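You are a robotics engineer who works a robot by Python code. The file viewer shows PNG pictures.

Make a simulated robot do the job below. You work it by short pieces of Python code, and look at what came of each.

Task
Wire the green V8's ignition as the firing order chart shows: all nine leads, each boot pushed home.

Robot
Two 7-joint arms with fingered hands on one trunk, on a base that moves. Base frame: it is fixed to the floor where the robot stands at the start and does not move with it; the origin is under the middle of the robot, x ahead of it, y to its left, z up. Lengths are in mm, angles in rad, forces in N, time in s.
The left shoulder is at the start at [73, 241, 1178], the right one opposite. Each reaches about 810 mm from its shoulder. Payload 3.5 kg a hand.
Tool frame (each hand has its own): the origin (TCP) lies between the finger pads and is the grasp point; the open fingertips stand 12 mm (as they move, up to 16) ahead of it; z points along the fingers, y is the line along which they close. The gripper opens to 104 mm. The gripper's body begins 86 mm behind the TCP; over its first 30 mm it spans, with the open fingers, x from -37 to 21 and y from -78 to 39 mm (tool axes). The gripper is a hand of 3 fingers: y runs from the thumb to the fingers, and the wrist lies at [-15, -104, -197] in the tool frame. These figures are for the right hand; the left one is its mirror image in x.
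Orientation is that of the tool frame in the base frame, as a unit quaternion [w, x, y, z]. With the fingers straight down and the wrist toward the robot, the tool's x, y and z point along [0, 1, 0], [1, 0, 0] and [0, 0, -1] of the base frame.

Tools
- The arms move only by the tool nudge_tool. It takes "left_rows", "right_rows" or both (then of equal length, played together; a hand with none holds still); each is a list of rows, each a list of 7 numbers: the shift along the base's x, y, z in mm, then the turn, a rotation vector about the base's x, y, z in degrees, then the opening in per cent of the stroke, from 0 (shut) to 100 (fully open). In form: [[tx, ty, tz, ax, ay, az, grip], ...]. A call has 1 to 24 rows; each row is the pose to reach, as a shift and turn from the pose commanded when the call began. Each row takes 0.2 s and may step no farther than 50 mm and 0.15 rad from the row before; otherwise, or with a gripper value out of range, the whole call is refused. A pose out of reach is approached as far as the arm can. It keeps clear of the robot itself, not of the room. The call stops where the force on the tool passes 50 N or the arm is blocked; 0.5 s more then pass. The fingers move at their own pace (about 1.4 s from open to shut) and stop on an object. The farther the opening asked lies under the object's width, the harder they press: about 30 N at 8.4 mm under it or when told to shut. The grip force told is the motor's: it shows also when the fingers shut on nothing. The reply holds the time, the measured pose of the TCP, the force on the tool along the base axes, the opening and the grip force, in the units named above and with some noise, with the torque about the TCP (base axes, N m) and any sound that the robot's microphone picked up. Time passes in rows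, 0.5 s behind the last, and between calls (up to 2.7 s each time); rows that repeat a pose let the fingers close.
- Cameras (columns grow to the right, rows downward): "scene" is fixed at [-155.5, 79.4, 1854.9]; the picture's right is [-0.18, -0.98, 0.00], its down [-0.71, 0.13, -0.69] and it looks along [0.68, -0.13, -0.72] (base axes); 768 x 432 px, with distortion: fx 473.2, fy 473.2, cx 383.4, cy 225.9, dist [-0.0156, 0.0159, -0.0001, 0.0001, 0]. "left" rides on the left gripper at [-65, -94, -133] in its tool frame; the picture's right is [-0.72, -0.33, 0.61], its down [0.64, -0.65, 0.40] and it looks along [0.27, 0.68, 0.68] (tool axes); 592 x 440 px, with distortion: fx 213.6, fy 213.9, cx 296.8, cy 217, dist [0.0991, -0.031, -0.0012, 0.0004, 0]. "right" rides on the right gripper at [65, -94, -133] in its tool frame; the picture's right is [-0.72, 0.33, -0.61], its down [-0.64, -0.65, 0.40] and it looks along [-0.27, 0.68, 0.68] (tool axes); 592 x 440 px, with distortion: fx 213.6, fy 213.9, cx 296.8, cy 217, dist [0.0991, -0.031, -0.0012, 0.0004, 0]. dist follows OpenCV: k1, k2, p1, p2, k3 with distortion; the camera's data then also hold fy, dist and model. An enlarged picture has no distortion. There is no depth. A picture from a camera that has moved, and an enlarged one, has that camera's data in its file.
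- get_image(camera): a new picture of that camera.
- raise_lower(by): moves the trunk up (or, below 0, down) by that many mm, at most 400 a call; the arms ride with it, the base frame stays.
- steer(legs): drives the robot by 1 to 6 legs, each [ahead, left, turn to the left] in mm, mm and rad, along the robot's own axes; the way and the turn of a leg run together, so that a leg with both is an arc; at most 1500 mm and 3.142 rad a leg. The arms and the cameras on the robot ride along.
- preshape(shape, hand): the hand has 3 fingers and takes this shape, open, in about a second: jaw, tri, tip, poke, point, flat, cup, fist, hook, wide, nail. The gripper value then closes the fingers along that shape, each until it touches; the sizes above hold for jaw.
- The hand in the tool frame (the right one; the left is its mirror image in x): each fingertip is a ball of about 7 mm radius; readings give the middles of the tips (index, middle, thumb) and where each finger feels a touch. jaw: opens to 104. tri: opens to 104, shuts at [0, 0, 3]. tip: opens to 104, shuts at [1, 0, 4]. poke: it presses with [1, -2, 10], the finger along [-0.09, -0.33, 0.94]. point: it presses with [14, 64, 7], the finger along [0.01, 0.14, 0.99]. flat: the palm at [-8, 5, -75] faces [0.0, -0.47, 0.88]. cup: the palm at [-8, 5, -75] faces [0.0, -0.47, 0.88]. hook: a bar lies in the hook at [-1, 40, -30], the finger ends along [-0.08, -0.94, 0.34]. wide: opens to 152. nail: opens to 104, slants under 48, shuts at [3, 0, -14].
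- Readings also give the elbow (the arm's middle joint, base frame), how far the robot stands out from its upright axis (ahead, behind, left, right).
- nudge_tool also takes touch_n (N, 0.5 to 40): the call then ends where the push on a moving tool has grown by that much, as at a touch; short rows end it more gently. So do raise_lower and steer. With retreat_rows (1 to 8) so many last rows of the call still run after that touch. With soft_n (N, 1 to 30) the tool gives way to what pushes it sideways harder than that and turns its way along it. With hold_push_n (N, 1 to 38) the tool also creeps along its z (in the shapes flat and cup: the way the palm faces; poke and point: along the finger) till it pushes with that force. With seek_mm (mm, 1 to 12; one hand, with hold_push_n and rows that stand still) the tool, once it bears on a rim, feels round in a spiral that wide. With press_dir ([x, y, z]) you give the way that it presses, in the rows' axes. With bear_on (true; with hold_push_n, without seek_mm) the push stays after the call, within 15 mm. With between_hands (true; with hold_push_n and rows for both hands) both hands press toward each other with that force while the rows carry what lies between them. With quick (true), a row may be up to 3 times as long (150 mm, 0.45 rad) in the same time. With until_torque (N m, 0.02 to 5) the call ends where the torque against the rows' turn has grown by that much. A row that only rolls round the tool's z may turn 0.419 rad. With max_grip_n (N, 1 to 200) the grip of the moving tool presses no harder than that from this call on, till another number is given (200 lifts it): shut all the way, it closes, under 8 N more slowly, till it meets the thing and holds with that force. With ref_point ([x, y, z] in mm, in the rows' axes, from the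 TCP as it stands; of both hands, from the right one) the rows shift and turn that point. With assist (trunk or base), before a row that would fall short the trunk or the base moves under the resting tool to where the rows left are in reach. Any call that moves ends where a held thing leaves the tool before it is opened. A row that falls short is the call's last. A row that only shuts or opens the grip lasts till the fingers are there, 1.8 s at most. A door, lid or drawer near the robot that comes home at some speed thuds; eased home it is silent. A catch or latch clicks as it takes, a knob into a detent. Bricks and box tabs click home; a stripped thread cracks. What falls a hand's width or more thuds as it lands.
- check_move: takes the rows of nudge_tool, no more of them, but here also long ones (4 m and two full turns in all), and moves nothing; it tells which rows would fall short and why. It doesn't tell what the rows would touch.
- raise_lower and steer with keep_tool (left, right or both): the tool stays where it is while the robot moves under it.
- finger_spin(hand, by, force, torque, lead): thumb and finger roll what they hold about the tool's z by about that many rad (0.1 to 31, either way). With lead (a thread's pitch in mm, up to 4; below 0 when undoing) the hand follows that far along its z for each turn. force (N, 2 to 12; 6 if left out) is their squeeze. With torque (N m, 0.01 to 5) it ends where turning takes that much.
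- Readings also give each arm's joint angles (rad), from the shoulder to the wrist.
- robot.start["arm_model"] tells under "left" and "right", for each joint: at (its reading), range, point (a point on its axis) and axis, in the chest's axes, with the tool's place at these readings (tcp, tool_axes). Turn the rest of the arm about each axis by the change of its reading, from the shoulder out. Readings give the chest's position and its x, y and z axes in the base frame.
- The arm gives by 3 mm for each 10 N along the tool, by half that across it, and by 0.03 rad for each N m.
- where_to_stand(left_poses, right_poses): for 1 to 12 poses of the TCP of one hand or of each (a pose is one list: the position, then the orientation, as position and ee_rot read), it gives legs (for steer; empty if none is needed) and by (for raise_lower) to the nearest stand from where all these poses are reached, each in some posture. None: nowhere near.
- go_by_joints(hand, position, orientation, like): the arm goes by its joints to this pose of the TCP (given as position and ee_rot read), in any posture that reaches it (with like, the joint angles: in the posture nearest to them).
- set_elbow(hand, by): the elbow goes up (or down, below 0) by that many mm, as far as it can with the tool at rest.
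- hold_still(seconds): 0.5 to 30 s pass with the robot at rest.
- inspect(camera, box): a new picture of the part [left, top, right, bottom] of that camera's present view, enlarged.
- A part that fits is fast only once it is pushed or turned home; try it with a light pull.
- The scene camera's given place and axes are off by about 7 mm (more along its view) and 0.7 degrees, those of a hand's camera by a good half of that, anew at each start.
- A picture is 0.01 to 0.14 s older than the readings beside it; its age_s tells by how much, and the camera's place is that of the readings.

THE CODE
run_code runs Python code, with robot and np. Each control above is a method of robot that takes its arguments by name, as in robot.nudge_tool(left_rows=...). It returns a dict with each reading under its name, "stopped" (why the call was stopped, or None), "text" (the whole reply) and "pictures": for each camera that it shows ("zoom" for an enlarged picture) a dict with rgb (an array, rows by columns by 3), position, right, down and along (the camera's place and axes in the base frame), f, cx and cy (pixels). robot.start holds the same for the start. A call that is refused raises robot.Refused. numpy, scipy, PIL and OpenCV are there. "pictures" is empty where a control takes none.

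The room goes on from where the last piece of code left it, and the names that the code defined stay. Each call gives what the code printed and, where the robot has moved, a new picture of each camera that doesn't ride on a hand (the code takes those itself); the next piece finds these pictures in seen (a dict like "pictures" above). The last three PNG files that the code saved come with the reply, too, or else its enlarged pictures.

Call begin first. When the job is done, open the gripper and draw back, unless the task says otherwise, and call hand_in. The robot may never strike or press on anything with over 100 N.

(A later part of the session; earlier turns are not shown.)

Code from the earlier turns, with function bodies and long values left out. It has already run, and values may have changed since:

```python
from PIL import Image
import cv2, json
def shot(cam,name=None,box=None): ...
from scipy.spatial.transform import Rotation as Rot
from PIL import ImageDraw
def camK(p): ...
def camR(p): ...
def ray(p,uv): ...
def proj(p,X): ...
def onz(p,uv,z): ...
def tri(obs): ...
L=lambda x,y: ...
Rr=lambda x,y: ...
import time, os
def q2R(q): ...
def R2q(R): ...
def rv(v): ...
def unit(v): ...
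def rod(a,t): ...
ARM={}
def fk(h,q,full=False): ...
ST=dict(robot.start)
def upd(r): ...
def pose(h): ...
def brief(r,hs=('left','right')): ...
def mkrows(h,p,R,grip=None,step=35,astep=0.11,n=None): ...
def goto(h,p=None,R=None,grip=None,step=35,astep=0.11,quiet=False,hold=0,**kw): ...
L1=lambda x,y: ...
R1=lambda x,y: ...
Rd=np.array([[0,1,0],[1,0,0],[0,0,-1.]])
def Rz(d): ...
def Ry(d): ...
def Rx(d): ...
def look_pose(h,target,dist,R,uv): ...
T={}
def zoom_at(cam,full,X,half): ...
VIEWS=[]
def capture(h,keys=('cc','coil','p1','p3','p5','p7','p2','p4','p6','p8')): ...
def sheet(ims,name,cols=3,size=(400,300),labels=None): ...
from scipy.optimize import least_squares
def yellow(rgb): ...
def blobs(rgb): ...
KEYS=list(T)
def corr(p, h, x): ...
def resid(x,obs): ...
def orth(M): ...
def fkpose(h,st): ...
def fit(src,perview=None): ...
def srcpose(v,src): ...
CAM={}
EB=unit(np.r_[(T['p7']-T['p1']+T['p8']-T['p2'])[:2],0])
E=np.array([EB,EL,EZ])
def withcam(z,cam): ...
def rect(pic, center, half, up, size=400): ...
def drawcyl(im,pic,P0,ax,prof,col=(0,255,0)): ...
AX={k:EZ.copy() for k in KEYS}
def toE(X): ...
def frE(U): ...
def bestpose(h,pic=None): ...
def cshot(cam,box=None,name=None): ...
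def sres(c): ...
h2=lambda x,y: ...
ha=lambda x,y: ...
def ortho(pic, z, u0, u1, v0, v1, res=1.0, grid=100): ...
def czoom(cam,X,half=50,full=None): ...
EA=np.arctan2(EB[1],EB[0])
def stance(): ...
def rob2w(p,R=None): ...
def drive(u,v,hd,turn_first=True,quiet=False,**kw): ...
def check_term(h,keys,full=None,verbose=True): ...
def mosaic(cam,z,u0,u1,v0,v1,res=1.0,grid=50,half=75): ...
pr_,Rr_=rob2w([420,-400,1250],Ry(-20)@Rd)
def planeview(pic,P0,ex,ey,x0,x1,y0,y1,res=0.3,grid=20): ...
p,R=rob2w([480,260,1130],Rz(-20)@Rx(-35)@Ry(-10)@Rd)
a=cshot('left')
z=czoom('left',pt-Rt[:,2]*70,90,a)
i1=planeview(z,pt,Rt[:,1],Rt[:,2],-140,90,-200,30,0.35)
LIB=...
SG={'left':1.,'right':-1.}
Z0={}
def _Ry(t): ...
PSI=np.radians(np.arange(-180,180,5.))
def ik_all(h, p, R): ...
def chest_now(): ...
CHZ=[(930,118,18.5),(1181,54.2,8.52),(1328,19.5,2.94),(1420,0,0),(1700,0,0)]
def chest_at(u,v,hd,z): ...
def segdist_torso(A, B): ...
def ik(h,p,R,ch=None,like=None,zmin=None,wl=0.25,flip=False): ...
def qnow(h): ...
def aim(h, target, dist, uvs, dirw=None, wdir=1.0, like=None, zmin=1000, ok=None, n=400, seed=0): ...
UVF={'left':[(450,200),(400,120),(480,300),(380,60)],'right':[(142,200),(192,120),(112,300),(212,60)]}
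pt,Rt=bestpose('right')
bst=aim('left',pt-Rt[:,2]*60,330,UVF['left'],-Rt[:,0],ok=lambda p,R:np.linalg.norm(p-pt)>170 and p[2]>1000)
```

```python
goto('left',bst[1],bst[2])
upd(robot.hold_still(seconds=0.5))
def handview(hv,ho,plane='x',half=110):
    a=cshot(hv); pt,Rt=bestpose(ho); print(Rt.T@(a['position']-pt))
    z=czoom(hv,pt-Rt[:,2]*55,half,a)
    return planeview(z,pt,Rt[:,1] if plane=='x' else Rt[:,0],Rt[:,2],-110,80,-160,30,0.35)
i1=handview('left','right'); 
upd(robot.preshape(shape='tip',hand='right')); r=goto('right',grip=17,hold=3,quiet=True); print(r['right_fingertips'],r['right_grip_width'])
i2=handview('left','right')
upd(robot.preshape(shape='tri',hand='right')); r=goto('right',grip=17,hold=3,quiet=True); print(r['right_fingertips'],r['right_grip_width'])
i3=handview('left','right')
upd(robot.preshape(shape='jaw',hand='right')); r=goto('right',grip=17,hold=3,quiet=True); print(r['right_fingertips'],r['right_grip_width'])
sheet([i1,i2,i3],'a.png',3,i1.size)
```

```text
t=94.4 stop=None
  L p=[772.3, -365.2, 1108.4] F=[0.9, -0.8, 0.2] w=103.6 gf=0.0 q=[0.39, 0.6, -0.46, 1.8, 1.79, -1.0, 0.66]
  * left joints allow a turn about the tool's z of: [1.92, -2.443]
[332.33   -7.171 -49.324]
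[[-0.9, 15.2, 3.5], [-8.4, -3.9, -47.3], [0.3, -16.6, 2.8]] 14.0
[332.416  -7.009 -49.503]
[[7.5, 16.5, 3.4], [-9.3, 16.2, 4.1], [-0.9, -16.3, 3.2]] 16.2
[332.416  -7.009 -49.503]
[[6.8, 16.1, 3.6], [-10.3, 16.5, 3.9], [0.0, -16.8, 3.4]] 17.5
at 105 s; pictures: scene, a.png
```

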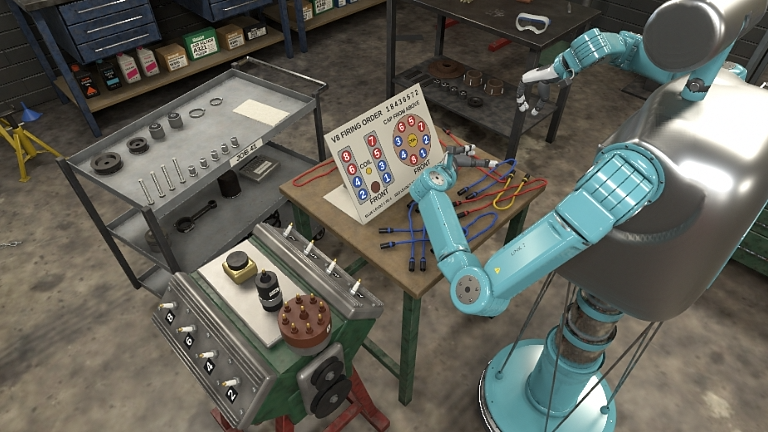

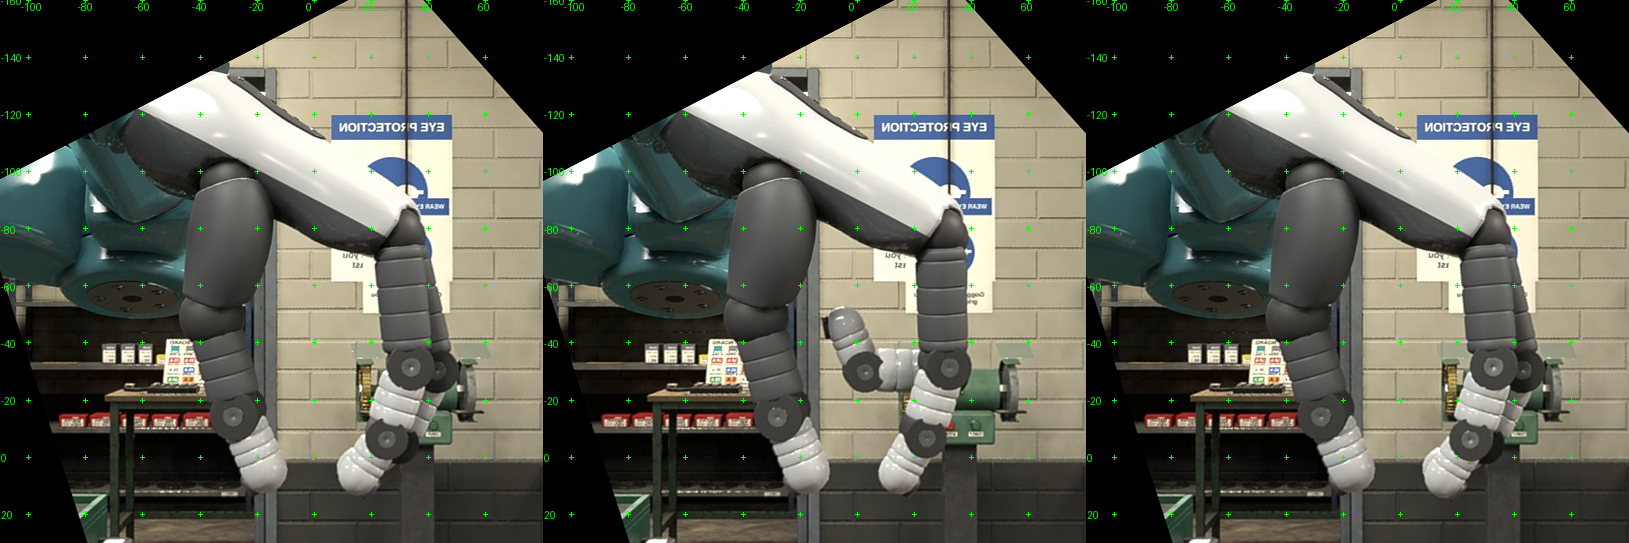

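```python
LIB2=r'''
ZT=800.
def _caps(chain,n=4):
    out=[]
    for (a,ra),(b,rb) in zip(chain[:-1],chain[1:]):
        m=max(2,int(np.linalg.norm(np.subtract(a,b))/(0.8*min(ra,rb)))+1)
        for t in np.linspace(0,1,m+1): out.append(np.r_[np.array(a)*(1-t)+np.array(b)*t,ra*(1-t)+rb*t])
    return out
def handspheres(h,w=17):
    d=(w-17)/2
    S=_caps([((0,-17-d,3.5),7.5),((0,-28-d*.85,-15),9),((0,-36-d*.5,-48),11),((0,-29,-80),15)])
    S+=_caps([((6,16+d,4.5),7.2),((8,25+d*.9,-6),7.5),((10,33+d*.6,-31),8),((13,32,-85),10)])
    S+=_caps([((-11,16+d,4),7.2),((-11,30+d*.9,-5),7.5),((-12,43+d*.6,-31),8),((-15,32,-85),11)])
    nf=len(S)
    for x in (3,-18): S+=_caps([((x,22,-88),19),((x,-55,-120),22)])
    S+=_caps([((-15,-70,-145),50),((-15,-104,-197),58)])+_caps([((65,-95,-135),24),((20,-110,-180),16)])
    S=np.array(S)
    if h=='left': S[:,0]*=-1
    return S,nf
def _box(U,lo,hi):
    lo=np.array(lo,float);hi=np.array(hi,float); d=np.abs(U-(lo+hi)/2)-(hi-lo)/2
    return np.linalg.norm(np.maximum(d,0),axis=1)+np.minimum(d.max(1),0)
def _cyl(U,c,r,z1):
    d=np.c_[np.hypot(U[:,0]-c[0],U[:,1]-c[1])-r,U[:,2]-z1]
    return np.linalg.norm(np.maximum(d,0),axis=1)+np.minimum(d.max(1),0)
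def _seg(U,a,b,r):
    ab=b-a; t=np.clip((U-a)@ab/(ab@ab),0,1); return np.linalg.norm(U-a-t[:,None]*ab,axis=1)-r
SEATED=set()
def envd(P,skip=None,seated=None,table=True,stub=25):
    seated=SEATED if seated is None else seated
    U=toE(P); D=[]
    if table: D.append(_box(U,(-75,-965,0),(565,-310,ZT)))
    ch=U-[233,-600,800]; ch=ch@Rz(2.2)
    cs=np.c_[ch[:,0]*0.884-ch[:,2]*0.468,ch[:,1],ch[:,0]*0.468+ch[:,2]*0.884]
    D.append(_box(cs,(0,-215,0),(5,215,303))); D.append(_box(ch,(60,-215,0),(190,215,110)))
    D.append(_box(U,(-30,-140,400),(420,140,850))); D.append(_box(U,(-135,-100,400),(0,100,760)))
    D.append(_cyl(U,(0,0),61,946.5)); D.append(_cyl(U,(150,0),27,945)); D.append(_cyl(U,(265,0),42,915))
    av=np.abs(U[:,1])-207.8; dz=U[:,2]-845.3; B=np.c_[U[:,0],(av-dz)*.7071,(av+dz)*.7071]
    D.append(_box(B,(-28,-72,-200),(418,72,-38)))
    for k in KEYS:
        if k==skip: continue
        t=T[k];a=AX[k]
        if k in seated: D.append(_seg(P,t-a*10,t+a*15,8.8)); D.append(_seg(P,t+a*15,t+a*22,6)); D.append(_seg(P,t+a*20,t+a*(28+stub),3.5))
        else: D.append(_seg(P,t,t+a*1.5,3.2)); D.append(_seg(P,t-a*30,t-a*8,5.2))
    return np.min(D,0)
def handclr(h,p,R,w=17,**kw):
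    S,nf=handspheres(h,w); d=envd(p+S[:,:3]@R.T,**kw)-S[:,3]; return d[:nf].min(),d[nf:].min()
def armclr(h,s,ch=None,**kw):
    c,C=chest_now() if ch is None else ch; sh=c+C@[20,240.5*SG[h],0]; t=np.linspace(0,1,6)[:,None]
    P=np.r_[sh*(1-t)+s['elbow']*t,s['elbow']*(1-t)+s['wrist']*t]
    return (envd(P,**kw)-58).min()
def toolR(h,b,zhint,phi,typ):
    # b: boot axis towards the mouth (world). zhint: where the fingers point, across b. typ 'A': mouth on the camera's side
    b=unit(b); n=unit(np.array(zhint,float)-b*(b@np.array(zhint,float))); f=np.radians(phi)
    z=n*np.cos(f)+b*np.sin(f); x=(b*np.cos(f)-n*np.sin(f))*(1 if (typ=='A')==(h=='right') else -1)
    return np.array([x,np.cross(z,x),z]).T
GC={'right':np.array([-2.,0,4.]),'left':np.array([2.,0,4.])}
'''
exec(LIB2); open('lib_env.py','w').write(LIB2)
def wire(im,pic,segs,col=(0,255,0)):
    dr=ImageDraw.Draw(im)
    for a,b in segs:
        uv=proj(pic,frE(np.linspace(a,b,8))); dr.line([tuple(t) for t in uv],fill=col)
def boxsegs(lo,hi,f=lambda x:x):
    import itertools
    C=[np.array(c,float) for c in itertools.product(*zip(lo,hi))]
    return [(f(a),f(b)) for i,a in enumerate(C) for b in C[i+1:] if np.sum(a!=b)==1]
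segs=boxsegs((-30,-140,849),(420,140,850))+boxsegs((-135,-100,400),(0,100,760))+boxsegs((-75,-965,799),(565,-310,800))
for sg in (1,-1): segs+=boxsegs((-28,-72,-39),(418,72,-38),lambda B:np.array([B[0],sg*(207.8+(B[1]+B[2])*.7071),845.3+(B[2]-B[1])*.7071]))
for c,r,z in (((0,0),61,946.5),((150,0),27,945),((265,0),42,915)):
    th=np.linspace(0,2*np.pi,17); P=np.c_[c[0]+r*np.cos(th),c[1]+r*np.sin(th),th*0+z]; segs+=list(zip(P[:-1],P[1:]))
z=cshot('scene',[130,200,430,430]); im=Image.fromarray(z['rgb']); wire(im,z,segs)
v=VIEWS[5]; f=withcam(v['full'],v['cam']); im2=Image.fromarray(f['rgb']); wire(im2,f,segs[:4]+segs[36:])
sheet([im,im2],'a.png',2,(768,500))
```

```text
at 105 s; pictures: a.png
```

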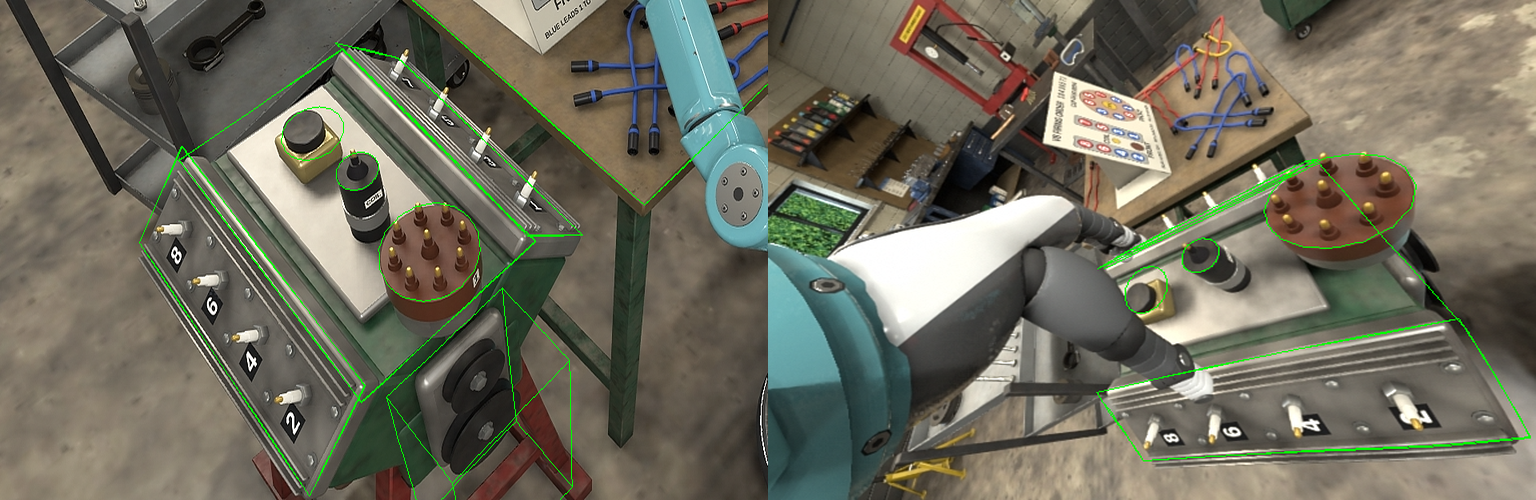

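```python
def azdir(k,az):
    a=AX[k]; e1=EB; e2=np.cross(a,e1); return np.cos(np.radians(az))*e1+np.sin(np.radians(az))*e2
def seatpose(h,k,az,phi,typ,g=21,up=0):
    R=toolR(h,-AX[k],azdir(k,az),phi,typ); return T[k]+AX[k]*(-16.3+g+up)-R@GC[h],R
FRONT=[(-370,v,hd,z) for v in (-300,-150,0,150,300) for hd in (-30,0,30) for z in (1130,1250)]
SIDE=[(u,500,hd,z) for u in (0,150,300) for hd in (-120,-90,-60) for z in (1130,1250)]+[(-250,420,-45,z) for z in (1130,1250)]
def plan_ins(h,k,phi,typ,stances,seated=(),g=21,azs=range(0,360,15),top=1,minf=1.5):
    out=[]
    for az in azs:
        p,R=seatpose(h,k,az,phi,typ,g); cf,cb=handclr(h,p,R,w=23,skip=k,seated=seated)
        if cf<minf or cb<12: continue
        for st in stances:
            ch=chest_at(*st); s=ik(h,p,R,ch,zmin=950)
            if s is None or s['score']<-0.3: continue
            s2=ik(h,p+AX[k]*60,R,ch,like=s['q'],wl=0.5)
            if s2 is None: continue
            ca=armclr(h,s,ch,seated=seated)
            out.append((min(s['score'],s2['score']+.1)+min(cf,8)/30+min(cb,40)/200+min(ca,60)/200,az,st,round(cf,1),round(cb),round(ca),s['q'].round(1).tolist()))
    out.sort(key=lambda t:-t[0]); return out[:top]
t0=time.time()
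allp={k for k in KEYS}
for k in ('p1','p7','p8'):
  for phi in (10,):
    for h in ('left','right'):
        for typ in 'AB':
            for nm,sts in (('front',FRONT),('side',SIDE)):
                o=plan_ins(h,k,phi,typ,sts,seated=allp-{k},azs=range(0,360,20))
                print(k,phi,h,typ,nm,(round(o[0][0],2),)+o[0][1:] if o else None)
print(time.time()-t0)
```

```text
p1 10 left A front (np.float64(1.08), 340, (-370, -300, 30, 1250), np.float64(27.0), 18, 58, [0.6, 0.2, -1.2, 1.7, 0.6, -0.9, -2.1])
p1 10 left A side (np.float64(1.11), 260, (150, 500, -120, 1250), np.float64(27.0), 34, 46, [1.0, 0.6, -1.1, 1.0, 1.6, -0.4, -1.4])
p1 10 left B front (np.float64(1.1), 300, (-370, -300, 30, 1250), np.float64(26.6), 27, 84, [0.7, 0.3, -1.5, 1.7, -0.5, -0.8, 2.0])
p1 10 left B side (np.float64(0.78), 220, (150, 500, -120, 1130), np.float64(9.3), 17, -5, [1.0, 0.7, -0.8, 1.6, 0.5, -1.3, 2.6])
p1 10 right A front (np.float64(1.2), 300, (-370, 300, -30, 1250), np.float64(27.0), 37, 96, [0.6, 0.7, -0.9, 1.5, -0.1, -0.3, 0.4])
p1 10 right A side (np.float64(1.2), 300, (-250, 420, -45, 1250), np.float64(27.0), 37, 96, [0.9, 0.7, -1.1, 1.1, -0.6, 0.2, 0.9])
p1 10 right B front (np.float64(1.15), 0, (-370, 150, 0, 1250), np.float64(26.6), 29, 89, [-0.3, 0.8, -0.5, 2.0, -0.6, -1.0, -2.5])
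p1 10 right B side (np.float64(1.15), 0, (0, 500, -60, 1130), np.float64(26.6), 29, 89, [0.7, 0.9, -0.5, 1.3, 1.7, -0.8, 1.3])
p7 10 left A front (np.float64(0.84), 300, (-370, -300, -30, 1250), np.float64(27.2), 35, 76, [1.2, 0.3, 1.3, 0.5, -0.5, -1.7, 2.8])
p7 10 left A side (np.float64(1.21), 260, (300, 500, -120, 1250), np.float64(27.2), 39, 93, [0.5, 0.7, -0.2, 1.2, 1.4, -0.8, -1.7])
p7 10 left B front (np.float64(0.85), 260, (-370, 0, -30, 1130), np.float64(26.8), 27, 1, [1.3, 0.5, -1.1, 1.1, 1.0, -0.8, 1.2])
p7 10 left B side (np.float64(1.16), 200, (300, 500, -120, 1250), np.float64(26.8), 29, 81, [0.4, 0.7, -0.2, 1.2, 1.2, -0.7, 1.4])
p7 10 right A front (np.float64(1.18), 280, (-370, 0, 30, 1250), np.float64(27.2), 32, 65, [0.5, 0.7, -0.4, 1.4, -0.2, -1.2, 0.6])
p7 10 right A side (np.float64(0.92), 240, (300, 500, -60, 1250), np.float64(27.2), 33, 10, [1.1, 0.5, -1.2, 1.1, 0.5, -1.0, -0.2])
p7 10 right B front (np.float64(0.99), 320, (-370, 0, 30, 1250), np.float64(9.5), 18, 46, [1.1, 0.8, -1.3, 1.1, 0.7, -1.6, -2.4])
p7 10 right B side (np.float64(1.01), 280, (300, 500, -60, 1250), np.float64(26.8), 27, 59, [0.9, 0.1, -0.5, 0.9, -0.4, -1.5, 2.5])
p8 10 left A front (np.float64(1.18), 80, (-370, 0, -30, 1250), np.float64(27.2), 32, 66, [0.4, 0.7, -0.4, 1.4, -0.2, -1.2, 0.6])
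p8 10 left A side (np.float64(1.17), 180, (150, 500, -90, 1250), np.float64(27.2), 38, 98, [0.0, 0.8, -0.3, 1.7, 1.8, -1.5, 2.3])
p8 10 left B front (np.float64(1.13), 280, (-370, 150, -30, 1130), np.float64(26.7), 30, 67, [0.8, 0.9, -1.4, 0.9, -1.8, -1.2, -1.0])
p8 10 left B side (np.float64(1.13), 100, (300, 500, -90, 1250), np.float64(26.7), 30, 83, [0.8, 0.6, -1.2, 1.7, 1.8, -1.1, -0.6])
p8 10 right A front (np.float64(0.83), 60, (-370, 300, 30, 1250), np.float64(27.2), 35, 75, [1.2, 0.3, 1.3, 0.5, -0.4, -1.7, 2.9])
p8 10 right A side (np.float64(0.77), 60, (300, 500, -90, 1250), np.float64(27.2), 35, 86, [1.6, -0.1, -2.2, 1.3, 2.3, -1.3, 2.7])
p8 10 right B front (np.float64(0.85), 100, (-370, 0, 30, 1130), np.float64(26.7), 27, 2, [1.3, 0.5, -1.2, 1.1, 1.0, -0.8, 1.2])
p8 10 right B side (np.float64(1.07), 100, (300, 500, -60, 1250), np.float64(26.7), 27, 47, [0.4, 0.7, -0.8, 1.9, 1.4, -1.3, -0.2])
2.7218003273010254
at 105 s; pictures: none, as the robot has not moved
```

```python
towers=[k for k in KEYS if k[0]=='c']
print('az  ',list(range(0,360,15)))
for k,seated in (('c1',set(towers)),('c1',{'c2','cc','c5','c6','c7','c3','c4'}),('c5',{'cc'}),('c6',{'cc','c5'}),('cc',{'c5','c6','c7'}),('cc',set(towers))):
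  print(k,seated)
  for phi in (10,45,60,70):
    for g in (22,27):
        h='left';typ='A'
        print(phi,g,[int(round(handclr(h,*seatpose(h,k,az,phi,typ,g),w=21,skip=k,seated=seated)[0])) for az in range(0,360,15)])
```

```text
az   [0, 15, 30, 45, 60, 75, 90, 105, 120, 135, 150, 165, 180, 195, 210, 225, 240, 255, 270, 285, 300, 315, 330, 345]
c1 {'c8', 'c5', 'c3', 'coil', 'c7', 'c2', 'c1', 'cc', 'c4', 'c6'}
10 22 [-4, 0, -3, -9, -15, -16, -10, -9, -14, -13, -14, -10, -17, -16, -16, -18, -13, -15, -9, -16, -5, -10, -15, -10]
10 27 [-4, 0, -2, -7, -12, -16, -10, -6, -14, -13, -14, -10, -17, -16, -16, -15, -12, -15, -8, -16, -5, -10, -15, -10]
45 22 [-5, -3, -8, -13, -9, -15, -10, -4, -10, -9, -14, -9, -13, -14, -15, -10, -7, -14, -9, -12, -3, -7, -14, -12]
45 27 [-5, -2, -6, -12, -9, -15, -9, -4, -8, -8, -14, -9, -12, -13, -15, -9, -5, -13, -8, -11, -3, -5, -13, -10]
60 22 [-7, -4, -10, -12, -9, -16, -8, -7, -10, -12, -13, -10, -12, -10, -16, -8, -9, -12, -9, -4, -1, -3, -10, -12]
60 27 [-6, -4, -8, -10, -9, -13, -7, -6, -10, -11, -12, -8, -10, -10, -13, -7, -6, -12, -6, -3, 0, -3, -10, -10]
70 22 [-8, -6, -12, -10, -10, -14, -7, -9, -11, -7, -11, -12, -10, -10, -14, -8, -3, -12, -10, -5, 1, -1, -8, -13]
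70 27 [-6, -5, -10, -8, -10, -12, -5, -7, -11, -6, -11, -10, -8, -10, -12, -6, -1, -9, -10, -4, 2, 0, -8, -11]
c1 {'c3', 'c7', 'c2', 'cc', 'c4', 'c5', 'c6'}
10 22 [2, 2, -3, -9, -15, -16, -10, -9, -14, -13, -14, -10, -17, -16, -15, -18, -13, -15, -9, -16, -5, -3, -6, -3]
10 27 [4, 3, -2, -7, -12, -16, -10, -6, -14, -13, -14, -10, -17, -16, -14, -15, -12, -15, -8, -16, -5, 1, -2, 0]
45 22 [2, -3, -8, -13, -9, -15, -10, -4, -10, -9, -14, -9, -8, -14, -12, -5, -7, -14, -9, -12, -3, 6, 2, 1]
45 27 [2, -2, -6, -12, -9, -15, -9, -4, -8, -8, -14, -9, -5, -13, -10, -5, -5, -13, -8, -11, -3, 9, 6, 5]
60 22 [0, -4, -10, -12, -9, -16, -8, -7, -10, -12, -13, -5, -3, -10, -12, -7, -9, -12, -9, -4, -1, 5, 4, 2]
60 27 [0, -4, -8, -10, -9, -13, -7, -6, -10, -11, -12, -4, -3, -10, -10, -6, -6, -12, -6, -3, 0, 5, 8, 5]
70 22 [0, -6, -12, -10, -10, -14, -7, -9, -11, -7, -11, -6, -1, -8, -13, -8, -3, -12, -10, -5, 1, 5, 6, 3]
70 27 [0, -5, -10, -8, -10, -12, -5, -7, -11, -6, -11, -5, -1, -8, -11, -6, -1, -9, -10, -4, 2, 6, 9, 4]
c5 {'cc'}
10 22 [-4, -12, -15, -7, -3, 3, -3, -7, -3, 2, 5, 3, 1, -5, -9, -4, 1, -8, -13, -14, -10, -9, -6, -9]
10 27 [-4, -12, -15, -7, 1, 6, 1, -2, 0, 4, 7, 4, 2, -5, -9, -4, 1, -6, -13, -14, -10, -4, -5, -9]
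45 22 [0, -7, -14, -9, -2, 6, 6, 2, 1, 3, 6, 6, 4, -2, -6, 0, -4, -10, -9, -14, -9, 1, -2, -6]
45 27 [3, -5, -13, -8, -2, 6, 10, 6, 5, 5, 8, 9, 5, 0, -1, 2, -4, -8, -8, -14, -9, 2, 0, -1]
60 22 [0, -9, -12, -9, -4, 3, 9, 4, 2, 3, 6, 4, 5, -1, -2, -1, -7, -10, -12, -13, -5, 4, -1, -2]
60 27 [2, -6, -12, -6, -3, 4, 11, 8, 6, 6, 8, 8, 6, 3, 2, -1, -6, -10, -11, -12, -4, 4, 3, 2]
70 22 [3, -3, -12, -10, -5, 1, 9, 6, 3, 3, 4, 3, 5, 0, 0, -3, -9, -11, -7, -11, -6, 5, 0, -1]
70 27 [6, 0, -9, -10, -4, 2, 9, 9, 6, 6, 8, 7, 7, 4, 3, -3, -7, -11, -6, -11, -5, 6, 4, 3]
c6 {'cc', 'c5'}
10 22 [-9, -15, -16, -10, -12, -15, -7, -3, -3, -10, -15, -10, -4, 0, 3, 1, -5, -9, -4, 1, -8, -13, -14, -10]
10 27 [-7, -12, -16, -10, -12, -15, -7, 1, -3, -10, -15, -10, -4, 0, 3, 1, -5, -9, -4, 1, -6, -13, -14, -10]
45 22 [-13, -9, -15, -10, -7, -14, -9, -2, 1, -7, -14, -12, -5, 0, 4, 4, -2, -6, 0, -4, -10, -9, -14, -9]
45 27 [-12, -9, -15, -9, -5, -13, -8, -2, 3, -5, -13, -10, -5, 0, 4, 5, 0, -1, 2, -4, -8, -8, -14, -9]
60 22 [-12, -9, -16, -8, -9, -12, -9, -4, 3, -3, -10, -12, -7, 0, 4, 5, -1, -2, -1, -7, -10, -12, -13, -10]
60 27 [-10, -9, -13, -7, -6, -12, -6, -3, 4, -3, -10, -10, -6, 0, 4, 6, 3, 2, -1, -6, -10, -11, -12, -8]
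70 22 [-10, -10, -14, -7, -3, -12, -10, -5, 1, -1, -8, -13, -8, -1, 3, 5, 0, -1, -3, -9, -11, -7, -11, -12]
70 27 [-8, -10, -12, -5, 0, -9, -10, -4, 2, -1, -8, -11, -6, -1, 4, 7, 4, 3, -3, -7, -11, -6, -11, -10]
cc {'c7', 'c5', 'c6'}
10 22 [1, -5, -2, -8, -14, -10, -8, -14, -10, -8, -14, -15, -7, -11, -15, -7, -11, -15, -7, -5, -2, 1, -5, -2]
10 27 [4, 0, 0, -8, -14, -10, -8, -14, -10, -8, -14, -12, -6, -9, -12, -6, -9, -12, -6, 0, 2, 4, 0, 2]
45 22 [5, -1, -5, -8, -11, -5, -8, -10, -5, -8, -10, -11, -4, -5, -11, -4, -5, -11, -4, 1, 6, 7, 8, 10]
45 27 [7, 1, -5, -8, -8, -5, -8, -8, -5, -8, -8, -11, -4, -5, -11, -4, -5, -11, -4, 3, 8, 11, 12, 11]
60 22 [2, -2, -10, -6, -10, -10, -6, -10, -10, -6, -10, -12, -6, -1, -12, -6, -1, -12, -6, 1, 6, 10, 11, 8]
60 27 [4, -2, -10, -3, -10, -10, -3, -10, -10, -3, -10, -9, -6, 0, -9, -6, 0, -9, -6, 2, 8, 12, 13, 9]
70 22 [0, -5, -9, -3, -11, -9, -3, -11, -9, -3, -11, -5, -9, -1, -5, -9, -1, -5, -9, -1, 5, 10, 11, 6]
70 27 [2, -5, -7, -3, -11, -7, -3, -11, -7, -3, -11, -3, -8, -1, -3, -8, -1, -3, -8, -1, 7, 11, 12, 8]
cc {'c8', 'c5', 'c3', 'coil', 'c7', 'c2', 'c1', 'cc', 'c4', 'c6'}
10 22 [-8, -14, -15, -8, -14, -15, -8, -14, -15, -8, -14, -15, -8, -14, -15, -8, -14, -15, -8, -14, -15, -8, -14, -15]
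10 27 [-8, -14, -12, -8, -14, -12, -8, -14, -12, -8, -14, -12, -8, -14, -12, -8, -14, -12, -8, -14, -12, -8, -14, -12]
45 22 [-8, -11, -11, -8, -11, -11, -8, -10, -11, -8, -10, -11, -8, -10, -11, -8, -10, -11, -8, -10, -11, -8, -11, -11]
45 27 [-8, -8, -11, -8, -8, -11, -8, -8, -11, -8, -8, -11, -8, -8, -11, -8, -8, -11, -8, -8, -11, -8, -8, -11]
60 22 [-6, -10, -12, -6, -10, -12, -6, -10, -12, -6, -10, -12, -6, -10, -12, -6, -10, -12, -6, -10, -12, -6, -10, -12]
60 27 [-6, -10, -10, -6, -10, -10, -6, -10, -10, -6, -10, -10, -6, -10, -10, -6, -10, -10, -6, -10, -10, -6, -10, -10]
70 22 [-9, -11, -9, -9, -11, -9, -9, -11, -9, -9, -11, -9, -9, -11, -9, -9, -11, -9, -9, -11, -9, -9, -11, -9]
70 27 [-8, -11, -7, -8, -11, -7, -8, -11, -7, -8, -11, -7, -8, -11, -7, -8, -11, -7, -8, -11, -7, -8, -11, -8]
at 105 s; pictures: none, as the robot has not moved
```

```python
LIB3=r'''
PROF=dict(R=8.6,b0=27.,b1=33.,L=44.,r=4.6)
def chroma(rgb,col):
    f=rgb.astype(np.float32); R,G,B=f[...,0],f[...,1],f[...,2]; s=R+G+B+60
    if col=='red': return np.clip((R-np.maximum(G,B)*1.35)/s*3,0,1)
    if col=='blue': return np.clip((B-np.maximum(R,G*0.9)*1.15)/s*4,0,1)
    return np.clip((np.minimum(R,G*1.2)-B*1.9)/s*4,0,1)
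def boot_samples(o,M,b,P=None):
    # edge samples of a boot with mouth M and axis b (towards the mouth), seen from o: 3D points, 3D outward hints, kinds
    P=PROF if P is None else P
    R=P['R']; a=-b; d=o-M; h=d@a; e1=d-h*a; D=np.linalg.norm(e1); e1=e1/D; e2=np.cross(a,e1)
    t0=np.arccos(R/D); X=[];Tn=[];Out=[];K=[]
    rad=lambda t:np.cos(t)*e1+np.sin(t)*e2
    for sg in (1,-1):
        for s in np.linspace(2,P['b0']-2,10): X.append(M+a*s+R*rad(sg*t0)); Tn.append(a); Out.append(rad(sg*t0)); K.append(0)
        k=(R-P['r'])/(P['L']-P['b1']); cs=(R-k*(h-P['b1']))/D
        if abs(cs)<0.9:
            t1=np.arccos(cs)
            for s in np.linspace(P['b1']+2,P['L']-2,4): X.append(M+a*s+(R-k*(s-P['b1']))*rad(sg*t1)); Tn.append(unit(a-k*rad(sg*t1))); Out.append(rad(sg*t1)); K.append(0)
    for t in np.linspace(-1.15,1.15,9):
        tt=t if h>0 else t+np.pi
        X.append(M+(R-0.3)*rad(tt)); Tn.append(rad(tt+np.pi/2)); Out.append(b); K.append(0)
        X.append(M+a*P['b0']+R*rad(t)); Tn.append(rad(t+np.pi/2)); Out.append(b); K.append(1)
        X.append(M+a*P['b1']+R*rad(t)); Tn.append(rad(t+np.pi/2)); Out.append(a); K.append(1)
    return np.array(X),np.array(Tn),np.array(Out),np.array(K)
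def pproj(q,X):
    Xc=(np.atleast_2d(X)-q['position'])@np.array([q['right'],q['down'],q['along']]).T
    return Xc[:,:2]/Xc[:,2:]*q['f']+[q['cx'],q['cy']]
def occluded(o,X,S):
    if S is None: return np.zeros(len(X),bool)
    v=X-o; L=np.linalg.norm(v,axis=1); v=v/L[:,None]; c=S[:,:3]-o; t=v@c.T
    d2=(c**2).sum(1)[None]-t**2
    return ((d2<(S[:,3]+0.8)**2)&(t<L[:,None]+1)).any(1)
def fit_boot(pics,M,b,col,prior=None,occ=None,ranges=(5,3,2,1.2,0.8),fitprof=False,half=42,size=336):
    M=np.array(M,float); b=unit(b); P=dict(PROF); qs=[]
    for pic in pics:
        q=rect(pic,M-b*22,half,-b,size); g=q['rgb'].astype(np.float32)
        q['lum']=cv2.GaussianBlur(np.log(g.max(2)+25),(0,0),1.0); q['chr']=cv2.GaussianBlur(chroma(q['rgb'],col),(0,0),1.0); qs.append(q)
    ppm=size/2/half
    for rg in ranges:
        meas=[]
        for q in qs:
            X,Tn,Out,K=boot_samples(q['position'],M,b,P); uv=pproj(q,X); t=pproj(q,X+Tn*.1)-uv; n=np.c_[t[:,1],-t[:,0]]; n/=np.linalg.norm(n,axis=1)[:,None]
            n*=np.sign(((pproj(q,X+Out*.1)-uv)*n).sum(1))[:,None]
            ds=np.arange(-rg*ppm-2,rg*ppm+2.01,0.5); G=(uv[:,None]+n[:,None]*ds[None,:,None]).astype(np.float32)
            l=cv2.remap(q['lum'],G[...,0],G[...,1],cv2.INTER_LINEAR); c=cv2.remap(q['chr'],G[...,0],G[...,1],cv2.INTER_LINEAR)
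            gr=np.where(K[:,None]==0,l[:,8:]-l[:,:-8],(c[:,:-8]-c[:,8:])*1.5); dm=ds[4:-4]
            sc=gr*np.exp(-0.5*(dm/(rg*ppm))**2); j=sc.argmax(1); st=gr[np.arange(len(j)),j]
            w=np.clip((st-0.08)/0.3,0,1)*(~occluded(q['position'],X,occ))
            meas.append((uv+n*dm[j][:,None],n,w,K))
        u=unit(np.cross(b,[.31,.52,.8])); v=np.cross(b,u); C0=M-b*20
        def par(x):
            bb=unit(b+u*x[3]/20+v*x[4]/20); PP=dict(P)
            if fitprof: PP['R']+=x[5]; PP['b0']+=x[6]; PP['b1']+=x[7]; PP['r']+=x[8]
            return C0+x[:3]+bb*20,bb,PP
        def res(x):
            MM,bb,PP=par(x); r=[]
            for q,(e,n,w,K) in zip(qs,meas):
                X=boot_samples(q['position'],MM,bb,PP)[0]
                r.append(((pproj(q,X)-e)*n).sum(1)/ppm*w/0.25 if len(X)==len(e) else np.zeros(len(e)))
            return np.concatenate(r+[x*0.05])
        nx=9 if fitprof else 5; n0=len(res(np.zeros(nx)))
        def res2(x):
            r=res(x); s=max(1.,rg); r=np.sign(r)*s*np.sqrt(np.log1p((r/s)**2))
            return np.r_[r,prior(*par(x)[:2])] if prior else r
        sol=least_squares(res2,np.zeros(nx),diff_step=None,max_nfev=25); M,b,P=par(sol.x)
    r=res(sol.x)[:-nx]*0.25; w=np.concatenate([m[2] for m in meas]); good=(w>0.3)&(np.abs(r)<0.4)
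    ims=[]
    for q,(e,n,w_,K) in zip(qs,meas):
        im=Image.fromarray(q['rgb']); dr=ImageDraw.Draw(im)
        for (x,y),ww in zip(pproj(q,boot_samples(q['position'],M,b,P)[0]),w_): dr.ellipse([x-1,y-1,x+1,y+1],fill=(0,255,0) if ww>0.3 else (255,0,255))
        ims.append(im)
    return dict(M=M,b=b,P=P,n=int(good.sum()),N=int((w>0.3).sum()),ims=ims,qs=qs)
def table_prior(sz=0.3):
    return lambda M,b:np.array([(M[2]-ZT-PROF['R'])/sz,((M-b*30)[2]-ZT-PROF['R'])/sz])
def dirE(u,v,z=0): return unit(np.array([u,v,z],float)@E)
'''
exec(LIB3); open('lib_boot.py','w').write(LIB3)
Ma=frE([88,-637,808.6]); ba=dirE(0.45,0.89)
pics=[]
for dirw in (dirE(0.3,-0.5,-1),dirE(0.9,-0.3,-0.6)):
    bst=aim('left',Ma,300,UVF['left'],dirw,ok=lambda p,R:min(handclr('left',p,R,104))>50 and np.linalg.norm(p-pose('right')[0])>220)
    goto('left',bst[1],bst[2],quiet=True); upd(robot.hold_still(seconds=0.5)); pics.append(czoom('left',Ma-ba*22,50))
f=fit_boot(pics,Ma,ba,'red'); f=fit_boot(pics,f['M'],f['b'],'red',fitprof=True,ranges=(2,1.2,0.8,0.8)); print(toE(f['M']),E@f['b'],f['P'],f['n'],f['N'])
sheet(f['ims'],'a.png',2,(500,500))
```

```text
[  87.736 -636.911  808.44 ] [ 0.471  0.88  -0.057] {'R': np.float64(7.7985511609748395), 'b0': np.float64(27.918566737869348), 'b1': np.float64(33.932205171035015), 'L': 44.0, 'r': np.float64(5.28678288101644)} 97 105
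at 112 s; pictures: scene, a.png
```

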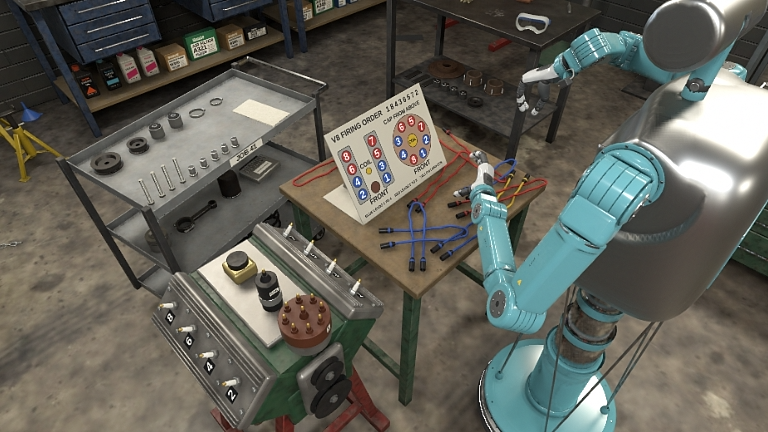

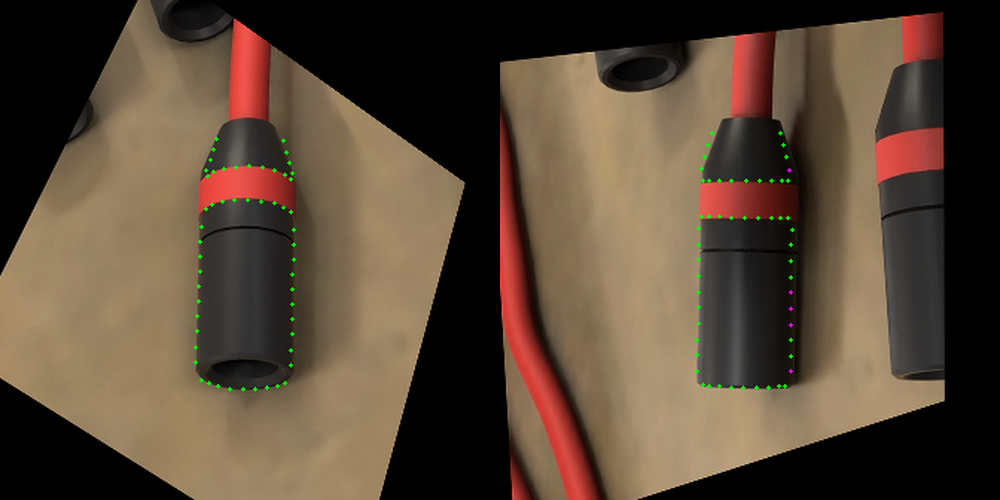

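```python
LIB3=LIB3.replace("np.log(g.max(2)+25)","np.sqrt(np.minimum(g.max(2)+2.0*(g.max(2)-g.min(2)),200)+40)/5").replace("PROF=dict(R=8.6,b0=27.,b1=33.,L=44.,r=4.6)","PROF=dict(R=8.15,b0=28.,b1=34.,L=44.5,r=4.8)")
exec(LIB3); open('lib_boot.py','w').write(LIB3)
f=fit_boot(pics,f['M'],f['b'],'red',fitprof=True,ranges=(1.5,1.2,0.8,0.8)); print(toE(f['M']),E@f['b'],f['P'],f['n'],f['N'])
f2=fit_boot(pics,frE([37,-617,808.6]),dirE(0.3,0.95),'red',fitprof=False); print(toE(f2['M']),E@f2['b'],f2['P'],f2['n'],f2['N'])
sheet(f['ims']+f2['ims'],'a.png',4,(380,380))
```

```text
[  87.614 -636.874  808.651] [ 0.468  0.882 -0.052] {'R': np.float64(7.710298987151248), 'b0': np.float64(27.860581861727482), 'b1': np.float64(33.853260393900456), 'L': 44.5, 'r': np.float64(5.352447695414308)} 103 109
[  39.98  -618.966  804.751] [0.224 0.974 0.017] {'R': 8.15, 'b0': 28.0, 'b1': 34.0, 'L': 44.5, 'r': 4.8} 31 33
at 112 s; pictures: a.png
```

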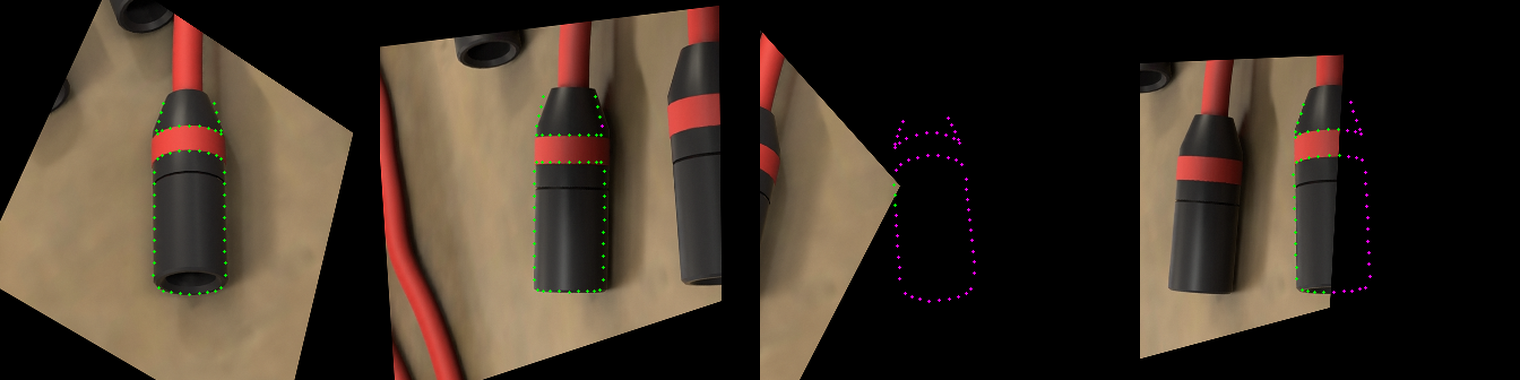

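```python
LIB3=LIB3.replace("        k=(R-P['r'])","        for s in np.linspace(P['b0']+1.5,P['b1']-1.5,4): X.append(M+a*s+(R+.1)*rad(sg*t0)); Tn.append(a); Out.append(rad(sg*t0)); K.append(1)\n        k=(R-P['r'])").replace("R=8.15","R=8.05")
exec(LIB3); open('lib_boot.py','w').write(LIB3)
f=fit_boot(pics,f['M'],f['b'],'red',ranges=(1.2,0.8,0.8)); print(toE(f['M']),E@f['b'],f['n'],f['N'])
def pickpose(h,M,b,typ='A',phi=0,g=21,lean=0):
    bh=unit([b[0],b[1],0]); R=toolR(h,bh,rod(bh,np.radians(lean))@[0,0,-1.],phi,typ); return M-b*g-R@GC[h],R
def best_stance(items,stances,top=3,seated=None):
    out=[]
    for st in stances:
        ch=chest_at(*st); sc=[];qs=[]
        for h,p,R in items:
            s=ik(h,p,R,ch,zmin=930)
            if s is None: sc=None;break
            sc.append(s['score']+min(armclr(h,s,ch,seated=seated),60)/200); qs.append(s['q'].round(1).tolist())
        if sc: out.append((round(float(min(sc)+0.1*np.mean(sc)),2),st,qs))
    out.sort(key=lambda t:-t[0]); return out[:top]
TABF=[(-370,v,hd,z) for v in range(-1000,-200,100) for hd in (-20,0,20) for z in (1150,1230,1310)]
p,R=pickpose('right',f['M'],f['b']); print(handclr('right',p,R,36))
for o in best_stance([('right',p,R),('right',p+[0,0,100],R)],TABF,6): print(o)
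```

```text
[  88.084 -637.234  807.582] [ 0.471  0.88  -0.064] 115 126
(np.float64(1.2313203818281862), np.float64(81.93132038182819))
(0.82, (-370, -400, 0, 1310), [[0.5, 0.7, -1.1, 1.7, 0.1, -1.3, 1.5], [0.5, 0.8, -0.9, 2.0, 0.2, -1.5, 1.4]])
(0.82, (-370, -300, -20, 1230), [[0.9, 0.6, -1.1, 1.6, 0.3, -1.2, 1.2], [1.1, 0.7, -1.2, 1.8, 0.5, -1.4, 1.2]])
(0.82, (-370, -300, 0, 1310), [[0.2, 0.7, -0.5, 1.7, 0.1, -1.1, 1.1], [0.2, 0.7, -0.3, 2.0, 0.2, -1.4, 0.9]])
(0.81, (-370, -300, -20, 1150), [[1.1, 0.7, -1.2, 1.9, 0.5, -1.4, 1.2], [1.5, 0.8, -1.3, 2.0, 0.8, -1.5, 1.3]])
(0.81, (-370, -300, -20, 1310), [[0.8, 0.5, -1.2, 1.3, 0.2, -1.0, 1.2], [0.9, 0.6, -1.1, 1.6, 0.4, -1.2, 1.1]])
(0.8, (-370, -400, -20, 1310), [[0.7, 0.3, -1.2, 1.3, 0.1, -1.2, 1.3], [0.8, 0.4, -1.1, 1.6, 0.2, -1.4, 1.2]])
at 112 s; pictures: none, as the robot has not moved
```

```python
LIB4=r'''
def pathclr(h,p,R,w=None,**kw):
    p0,R0=pose(h); wv=Rot.from_matrix(R@R0.T).as_rotvec(); w=max(17,ST[h+'_grip_width']) if w is None else w
    n=max(3,int(np.linalg.norm(p-p0)/12+np.linalg.norm(wv)*12)); ho='left' if h=='right' else 'right'
    So,_=handspheres(ho,max(17,ST[ho+'_grip_width'])); po,Ro=pose(ho); Po=po+So[:,:3]@Ro.T; S,_=handspheres(h,w); c=[];d=[]
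    for t in np.linspace(0,1,n+1)[1:]:
        pp=p0+(p-p0)*t; RR=rv(wv*t)@R0; c.append(min(handclr(h,pp,RR,w,**kw)))
        P=pp+S[:,:3]@RR.T; d.append((np.linalg.norm(P[:,None]-Po[None],axis=2)-S[:,3][:,None]-So[:,3][None]).min())
    return min(c),min(d)
def mv(h,p=None,R=None,minc=15,check=True,skip=None,**kw):
    p0,R0=pose(h); p=p0 if p is None else np.array(p,float); R=R0 if R is None else R
    c,d=pathclr(h,p,R,skip=skip)
    if c<minc or d<15: raise RuntimeError('path clearance %s: env %.1f other hand %.1f'%(h,c,d))
    if check and (np.linalg.norm(p-p0)>80 or Rot.from_matrix(R@R0.T).magnitude()>0.3):
        rows=mkrows(h,p,R,n=min(24,len(mkrows(h,p,R)))); t=robot.check_move(**{h+'_rows':rows})['text']
        if not t.startswith('every row'): raise RuntimeError(t[:400])
    r=goto(h,p,R,quiet=True,**kw); p1,R1=pose(h); e=np.linalg.norm(p1-p); a=np.degrees(Rot.from_matrix(R@R1.T).magnitude())
    if r['stopped'] or e>6 or a>2.5: print('!!',h,'err %.1f mm %.1f deg'%(e,a),r['stopped'])
    extras(r); return r
def extras(r):
    for k,v in r.items():
        if k not in robot.start and 'joints allow' not in k: print('  *',k,v)
def settle(s=0.5): 
    r=upd(robot.hold_still(seconds=s)); extras(r); return r
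def trunk(z,**kw):
    while abs(z-ST['chest position'][2])>8:
        z0=ST['chest position'][2]
        r=upd(robot.raise_lower(by=float(np.clip(z-z0,-400,400)),**kw)); extras(r)
        if r['stopped']: print('trunk stop',r['stopped']); break
        if abs(z-z0)<=400: break
def state():
    print('t %.0f stance'%ST['time_s'],stance().round(),'chest z',ST['chest position'][2])
    for h in ('left','right'): print(' ',h[0].upper(),'E',toE(pose(h)[0]).round(1),'F',ST[h+'_contact_force'],'w',ST[h+'_grip_width'],'gf',ST[h+'_grip_force'],'q',qnow(h).round(2))
def occ_of(h,p=None,R=None):
    if p is None: p,R=bestpose(h)
    S,nf=handspheres(h,max(10,ST[h+'_grip_width'])); S=S[S[:,2]>-125]; return np.c_[p+S[:,:3]@R.T,S[:,3]]
def servo(h,p,R,n=2,tol=0.4,**kw):
    # bring the averaged pose onto p,R
    for i in range(n):
        pb,Rb=bestpose(h); p0,R0=pose(h)
        if np.linalg.norm(p-pb)<tol and Rot.from_matrix(R@Rb.T).magnitude()<0.006: break
        goto(h,p0+p-pb,R@Rb.T@R0,quiet=True,hold=1,**kw)
'''
exec(LIB4); open('lib_mv.py','w').write(LIB4)
fa=f
mv('left',*rob2w([400,280,1150],Rz(-20)@Ry(-20)@Rd))
drive(-370,-430,0)
trunk(1290)
p,R=pickpose('right',fa['M'],fa['b'])
mv('right',p+[0,0,200],R,grip=36)
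mv('right',p+[0,0,45],R); settle()
z=czoom('right',fa['M']-fa['b']*22,50)
f=fit_boot([z],fa['M'],fa['b'],'red',prior=lambda M,b:np.array([(M[2]-808.4)/.3,((M-b*30)[2]-809.8)/.3]),occ=occ_of('right')); print(toE(f['M']),E@f['b'],f['n'],f['N'])
sheet([cshot('right')['rgb'],f['ims'][0]],'a.png',2,(592,440)); state()
```

```text
stance [-369.987 -426.962   -0.455] stop None t 116.9 []
  * left_mean force [0.22, -0.16, -0.05]
  * right_mean force [0.36, -0.17, 0.0]
[  88.64  -637.242  808.234] [ 0.452  0.891 -0.05 ] 37 38
t 122 stance [-370. -427.   -0.] chest z 1289.1
  L E [  32.8 -151.2 1108.9] F [0.0, -0.2, -0.8] w 103.6 gf 0.0 q [-0.12  1.04  0.3   2.51  0.94 -1.1   0.39]
  R E [  79.9 -652.8  859.4] F [-0.4, -0.2, 0.2] w 36.9 gf 0.1 q [ 0.92  0.75 -1.48  1.88  0.3  -1.45  1.78]
at 121 s; pictures: scene, a.png
```

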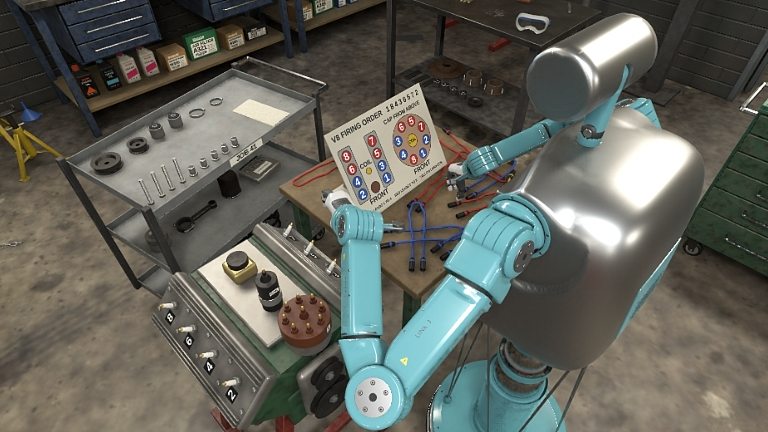

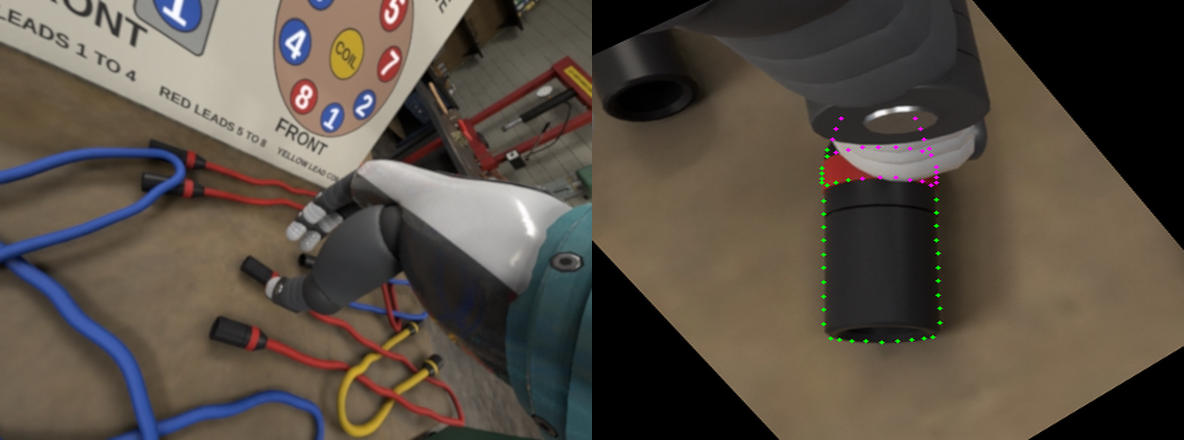

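```python
HELD={}
def inhand(h,col,extra=None,show=None,tight=1.0):
    pt,Rt=bestpose(h); Ml,bl=HELD[h]; M=pt+Rt@Ml; b=Rt@bl
    z=czoom(h,M-b*20,50); pt,Rt=z['tool']; M=pt+Rt@Ml; b=Rt@bl; pics=[z]+(extra or [])
    tips=np.array(ST[h+'_fingertips']); yc=((tips[0,1]+tips[1,1])/2+tips[2,1])/2
    def prior(M,b):
        m=Rt.T@(M-pt); bb=Rt.T@b; c=m+bb*((GC[h]-m)@bb)
        return np.array([(c[1]-yc)/1.5,bb[1]/0.1,np.linalg.norm(np.cross(c-GC[h],bb)[1])/4])*tight
    f=fit_boot(pics,M,b,col,prior=prior,occ=occ_of(h,pt,Rt))
    Mn,bn=Rt.T@(f['M']-pt),Rt.T@f['b']
    print('in hand',h,'mouth',Mn.round(2),'axis',bn,'edges',f['n'],f['N'],'moved %.1f mm %.1f deg'%(np.linalg.norm(Mn-Ml),np.degrees(np.arccos(np.clip(bn@bl,-1,1)))))
    HELD[h]=(Mn,bn); return f
p,R=pickpose('right',f['M'],f['b']); p[2]=813.3
goto('right',p+[0,0,12],R,quiet=True,hold=1); servo('right',p+[0,0,12],R,n=1)
p0,R0=pose('right'); r=goto('right',p0+p-bestpose('right')[0],None,step=4,touch_n=4,hold=1)
pt,Rt=bestpose('right'); print(pt-p); HELD['right']=(Rt.T@(f['M']-pt),Rt.T@f['b']); print(HELD)
r=goto('right',grip=0,hold=3); print(r['right_fingertips'])
r=goto('right',pose('right')[0]+[0,0,40],step=10,hold=2); print(r['right_fingertips'])
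f=inhand('right','red')
sheet([cshot('right')['rgb'],f['ims'][0].resize((440,440)).crop((-76,0,516,440))],'a.png',2,(592,440))
```

```text
t=123.7 stop=None
  R p=[919.0, -362.6, 815.8] F=[0.1, 0.3, 0.1] w=36.9 gf=0.1 q=[0.86, 0.7, -1.5, 1.75, 0.22, -1.35, 1.79]
  * right joints allow a turn about the tool's z of: [2.269, -1.396]
[1.866 0.645 1.741]
{'right': (array([18.529, -2.03 ,  6.858]), array([ 0.999, -0.005,  0.053]))}
t=125.9 stop=None
  R p=[918.5, -365.6, 816.9] F=[-0.9, -0.9, 5.3] w=6.5 gf=29.9 q=[0.86, 0.7, -1.5, 1.76, 0.22, -1.35, 1.79]
  * left_mean force: [0.16, 0.16, 0.15]
  * right_mean force: [-0.35, -0.3, 2.12]
  * right_touch: [[5.6, 4.1, 5.3], [-10.8, 4.5, 5.6], [-0.5, -9.3, 4.7]]
  * right joints allow a turn about the tool's z of: [2.269, -1.396]
[[5.1, 8.0, 3.6], [-11.1, 8.7, 3.5], [-0.5, -12.4, 2.0]]
t=127.0 stop=stopped in row 4 (right hand): the held thing left the tool; the commanded pose is now the measured one
  R p=[917.9, -364.1, 834.3] F=[-0.1, -0.2, -0.2] w=0.0 gf=28.2 q=[0.89, 0.73, -1.5, 1.81, 0.25, -1.39, 1.78]
  * right joints allow a turn about the tool's z of: [1.92, -1.396]
  * stopped in row 4 (right hand): the held thing left the tool; the commanded pose is now the measured one
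[[5.9, 7.4, 4.1], [-10.8, 4.0, 2.8], [0.1, -4.4, 2.6]]
in hand right mouth [25.23 -0.45 10.28] axis [ 0.961 -0.018  0.275] edges 4 5 moved 7.7 mm 13.0 deg
at 127 s; pictures: scene, a.png
```

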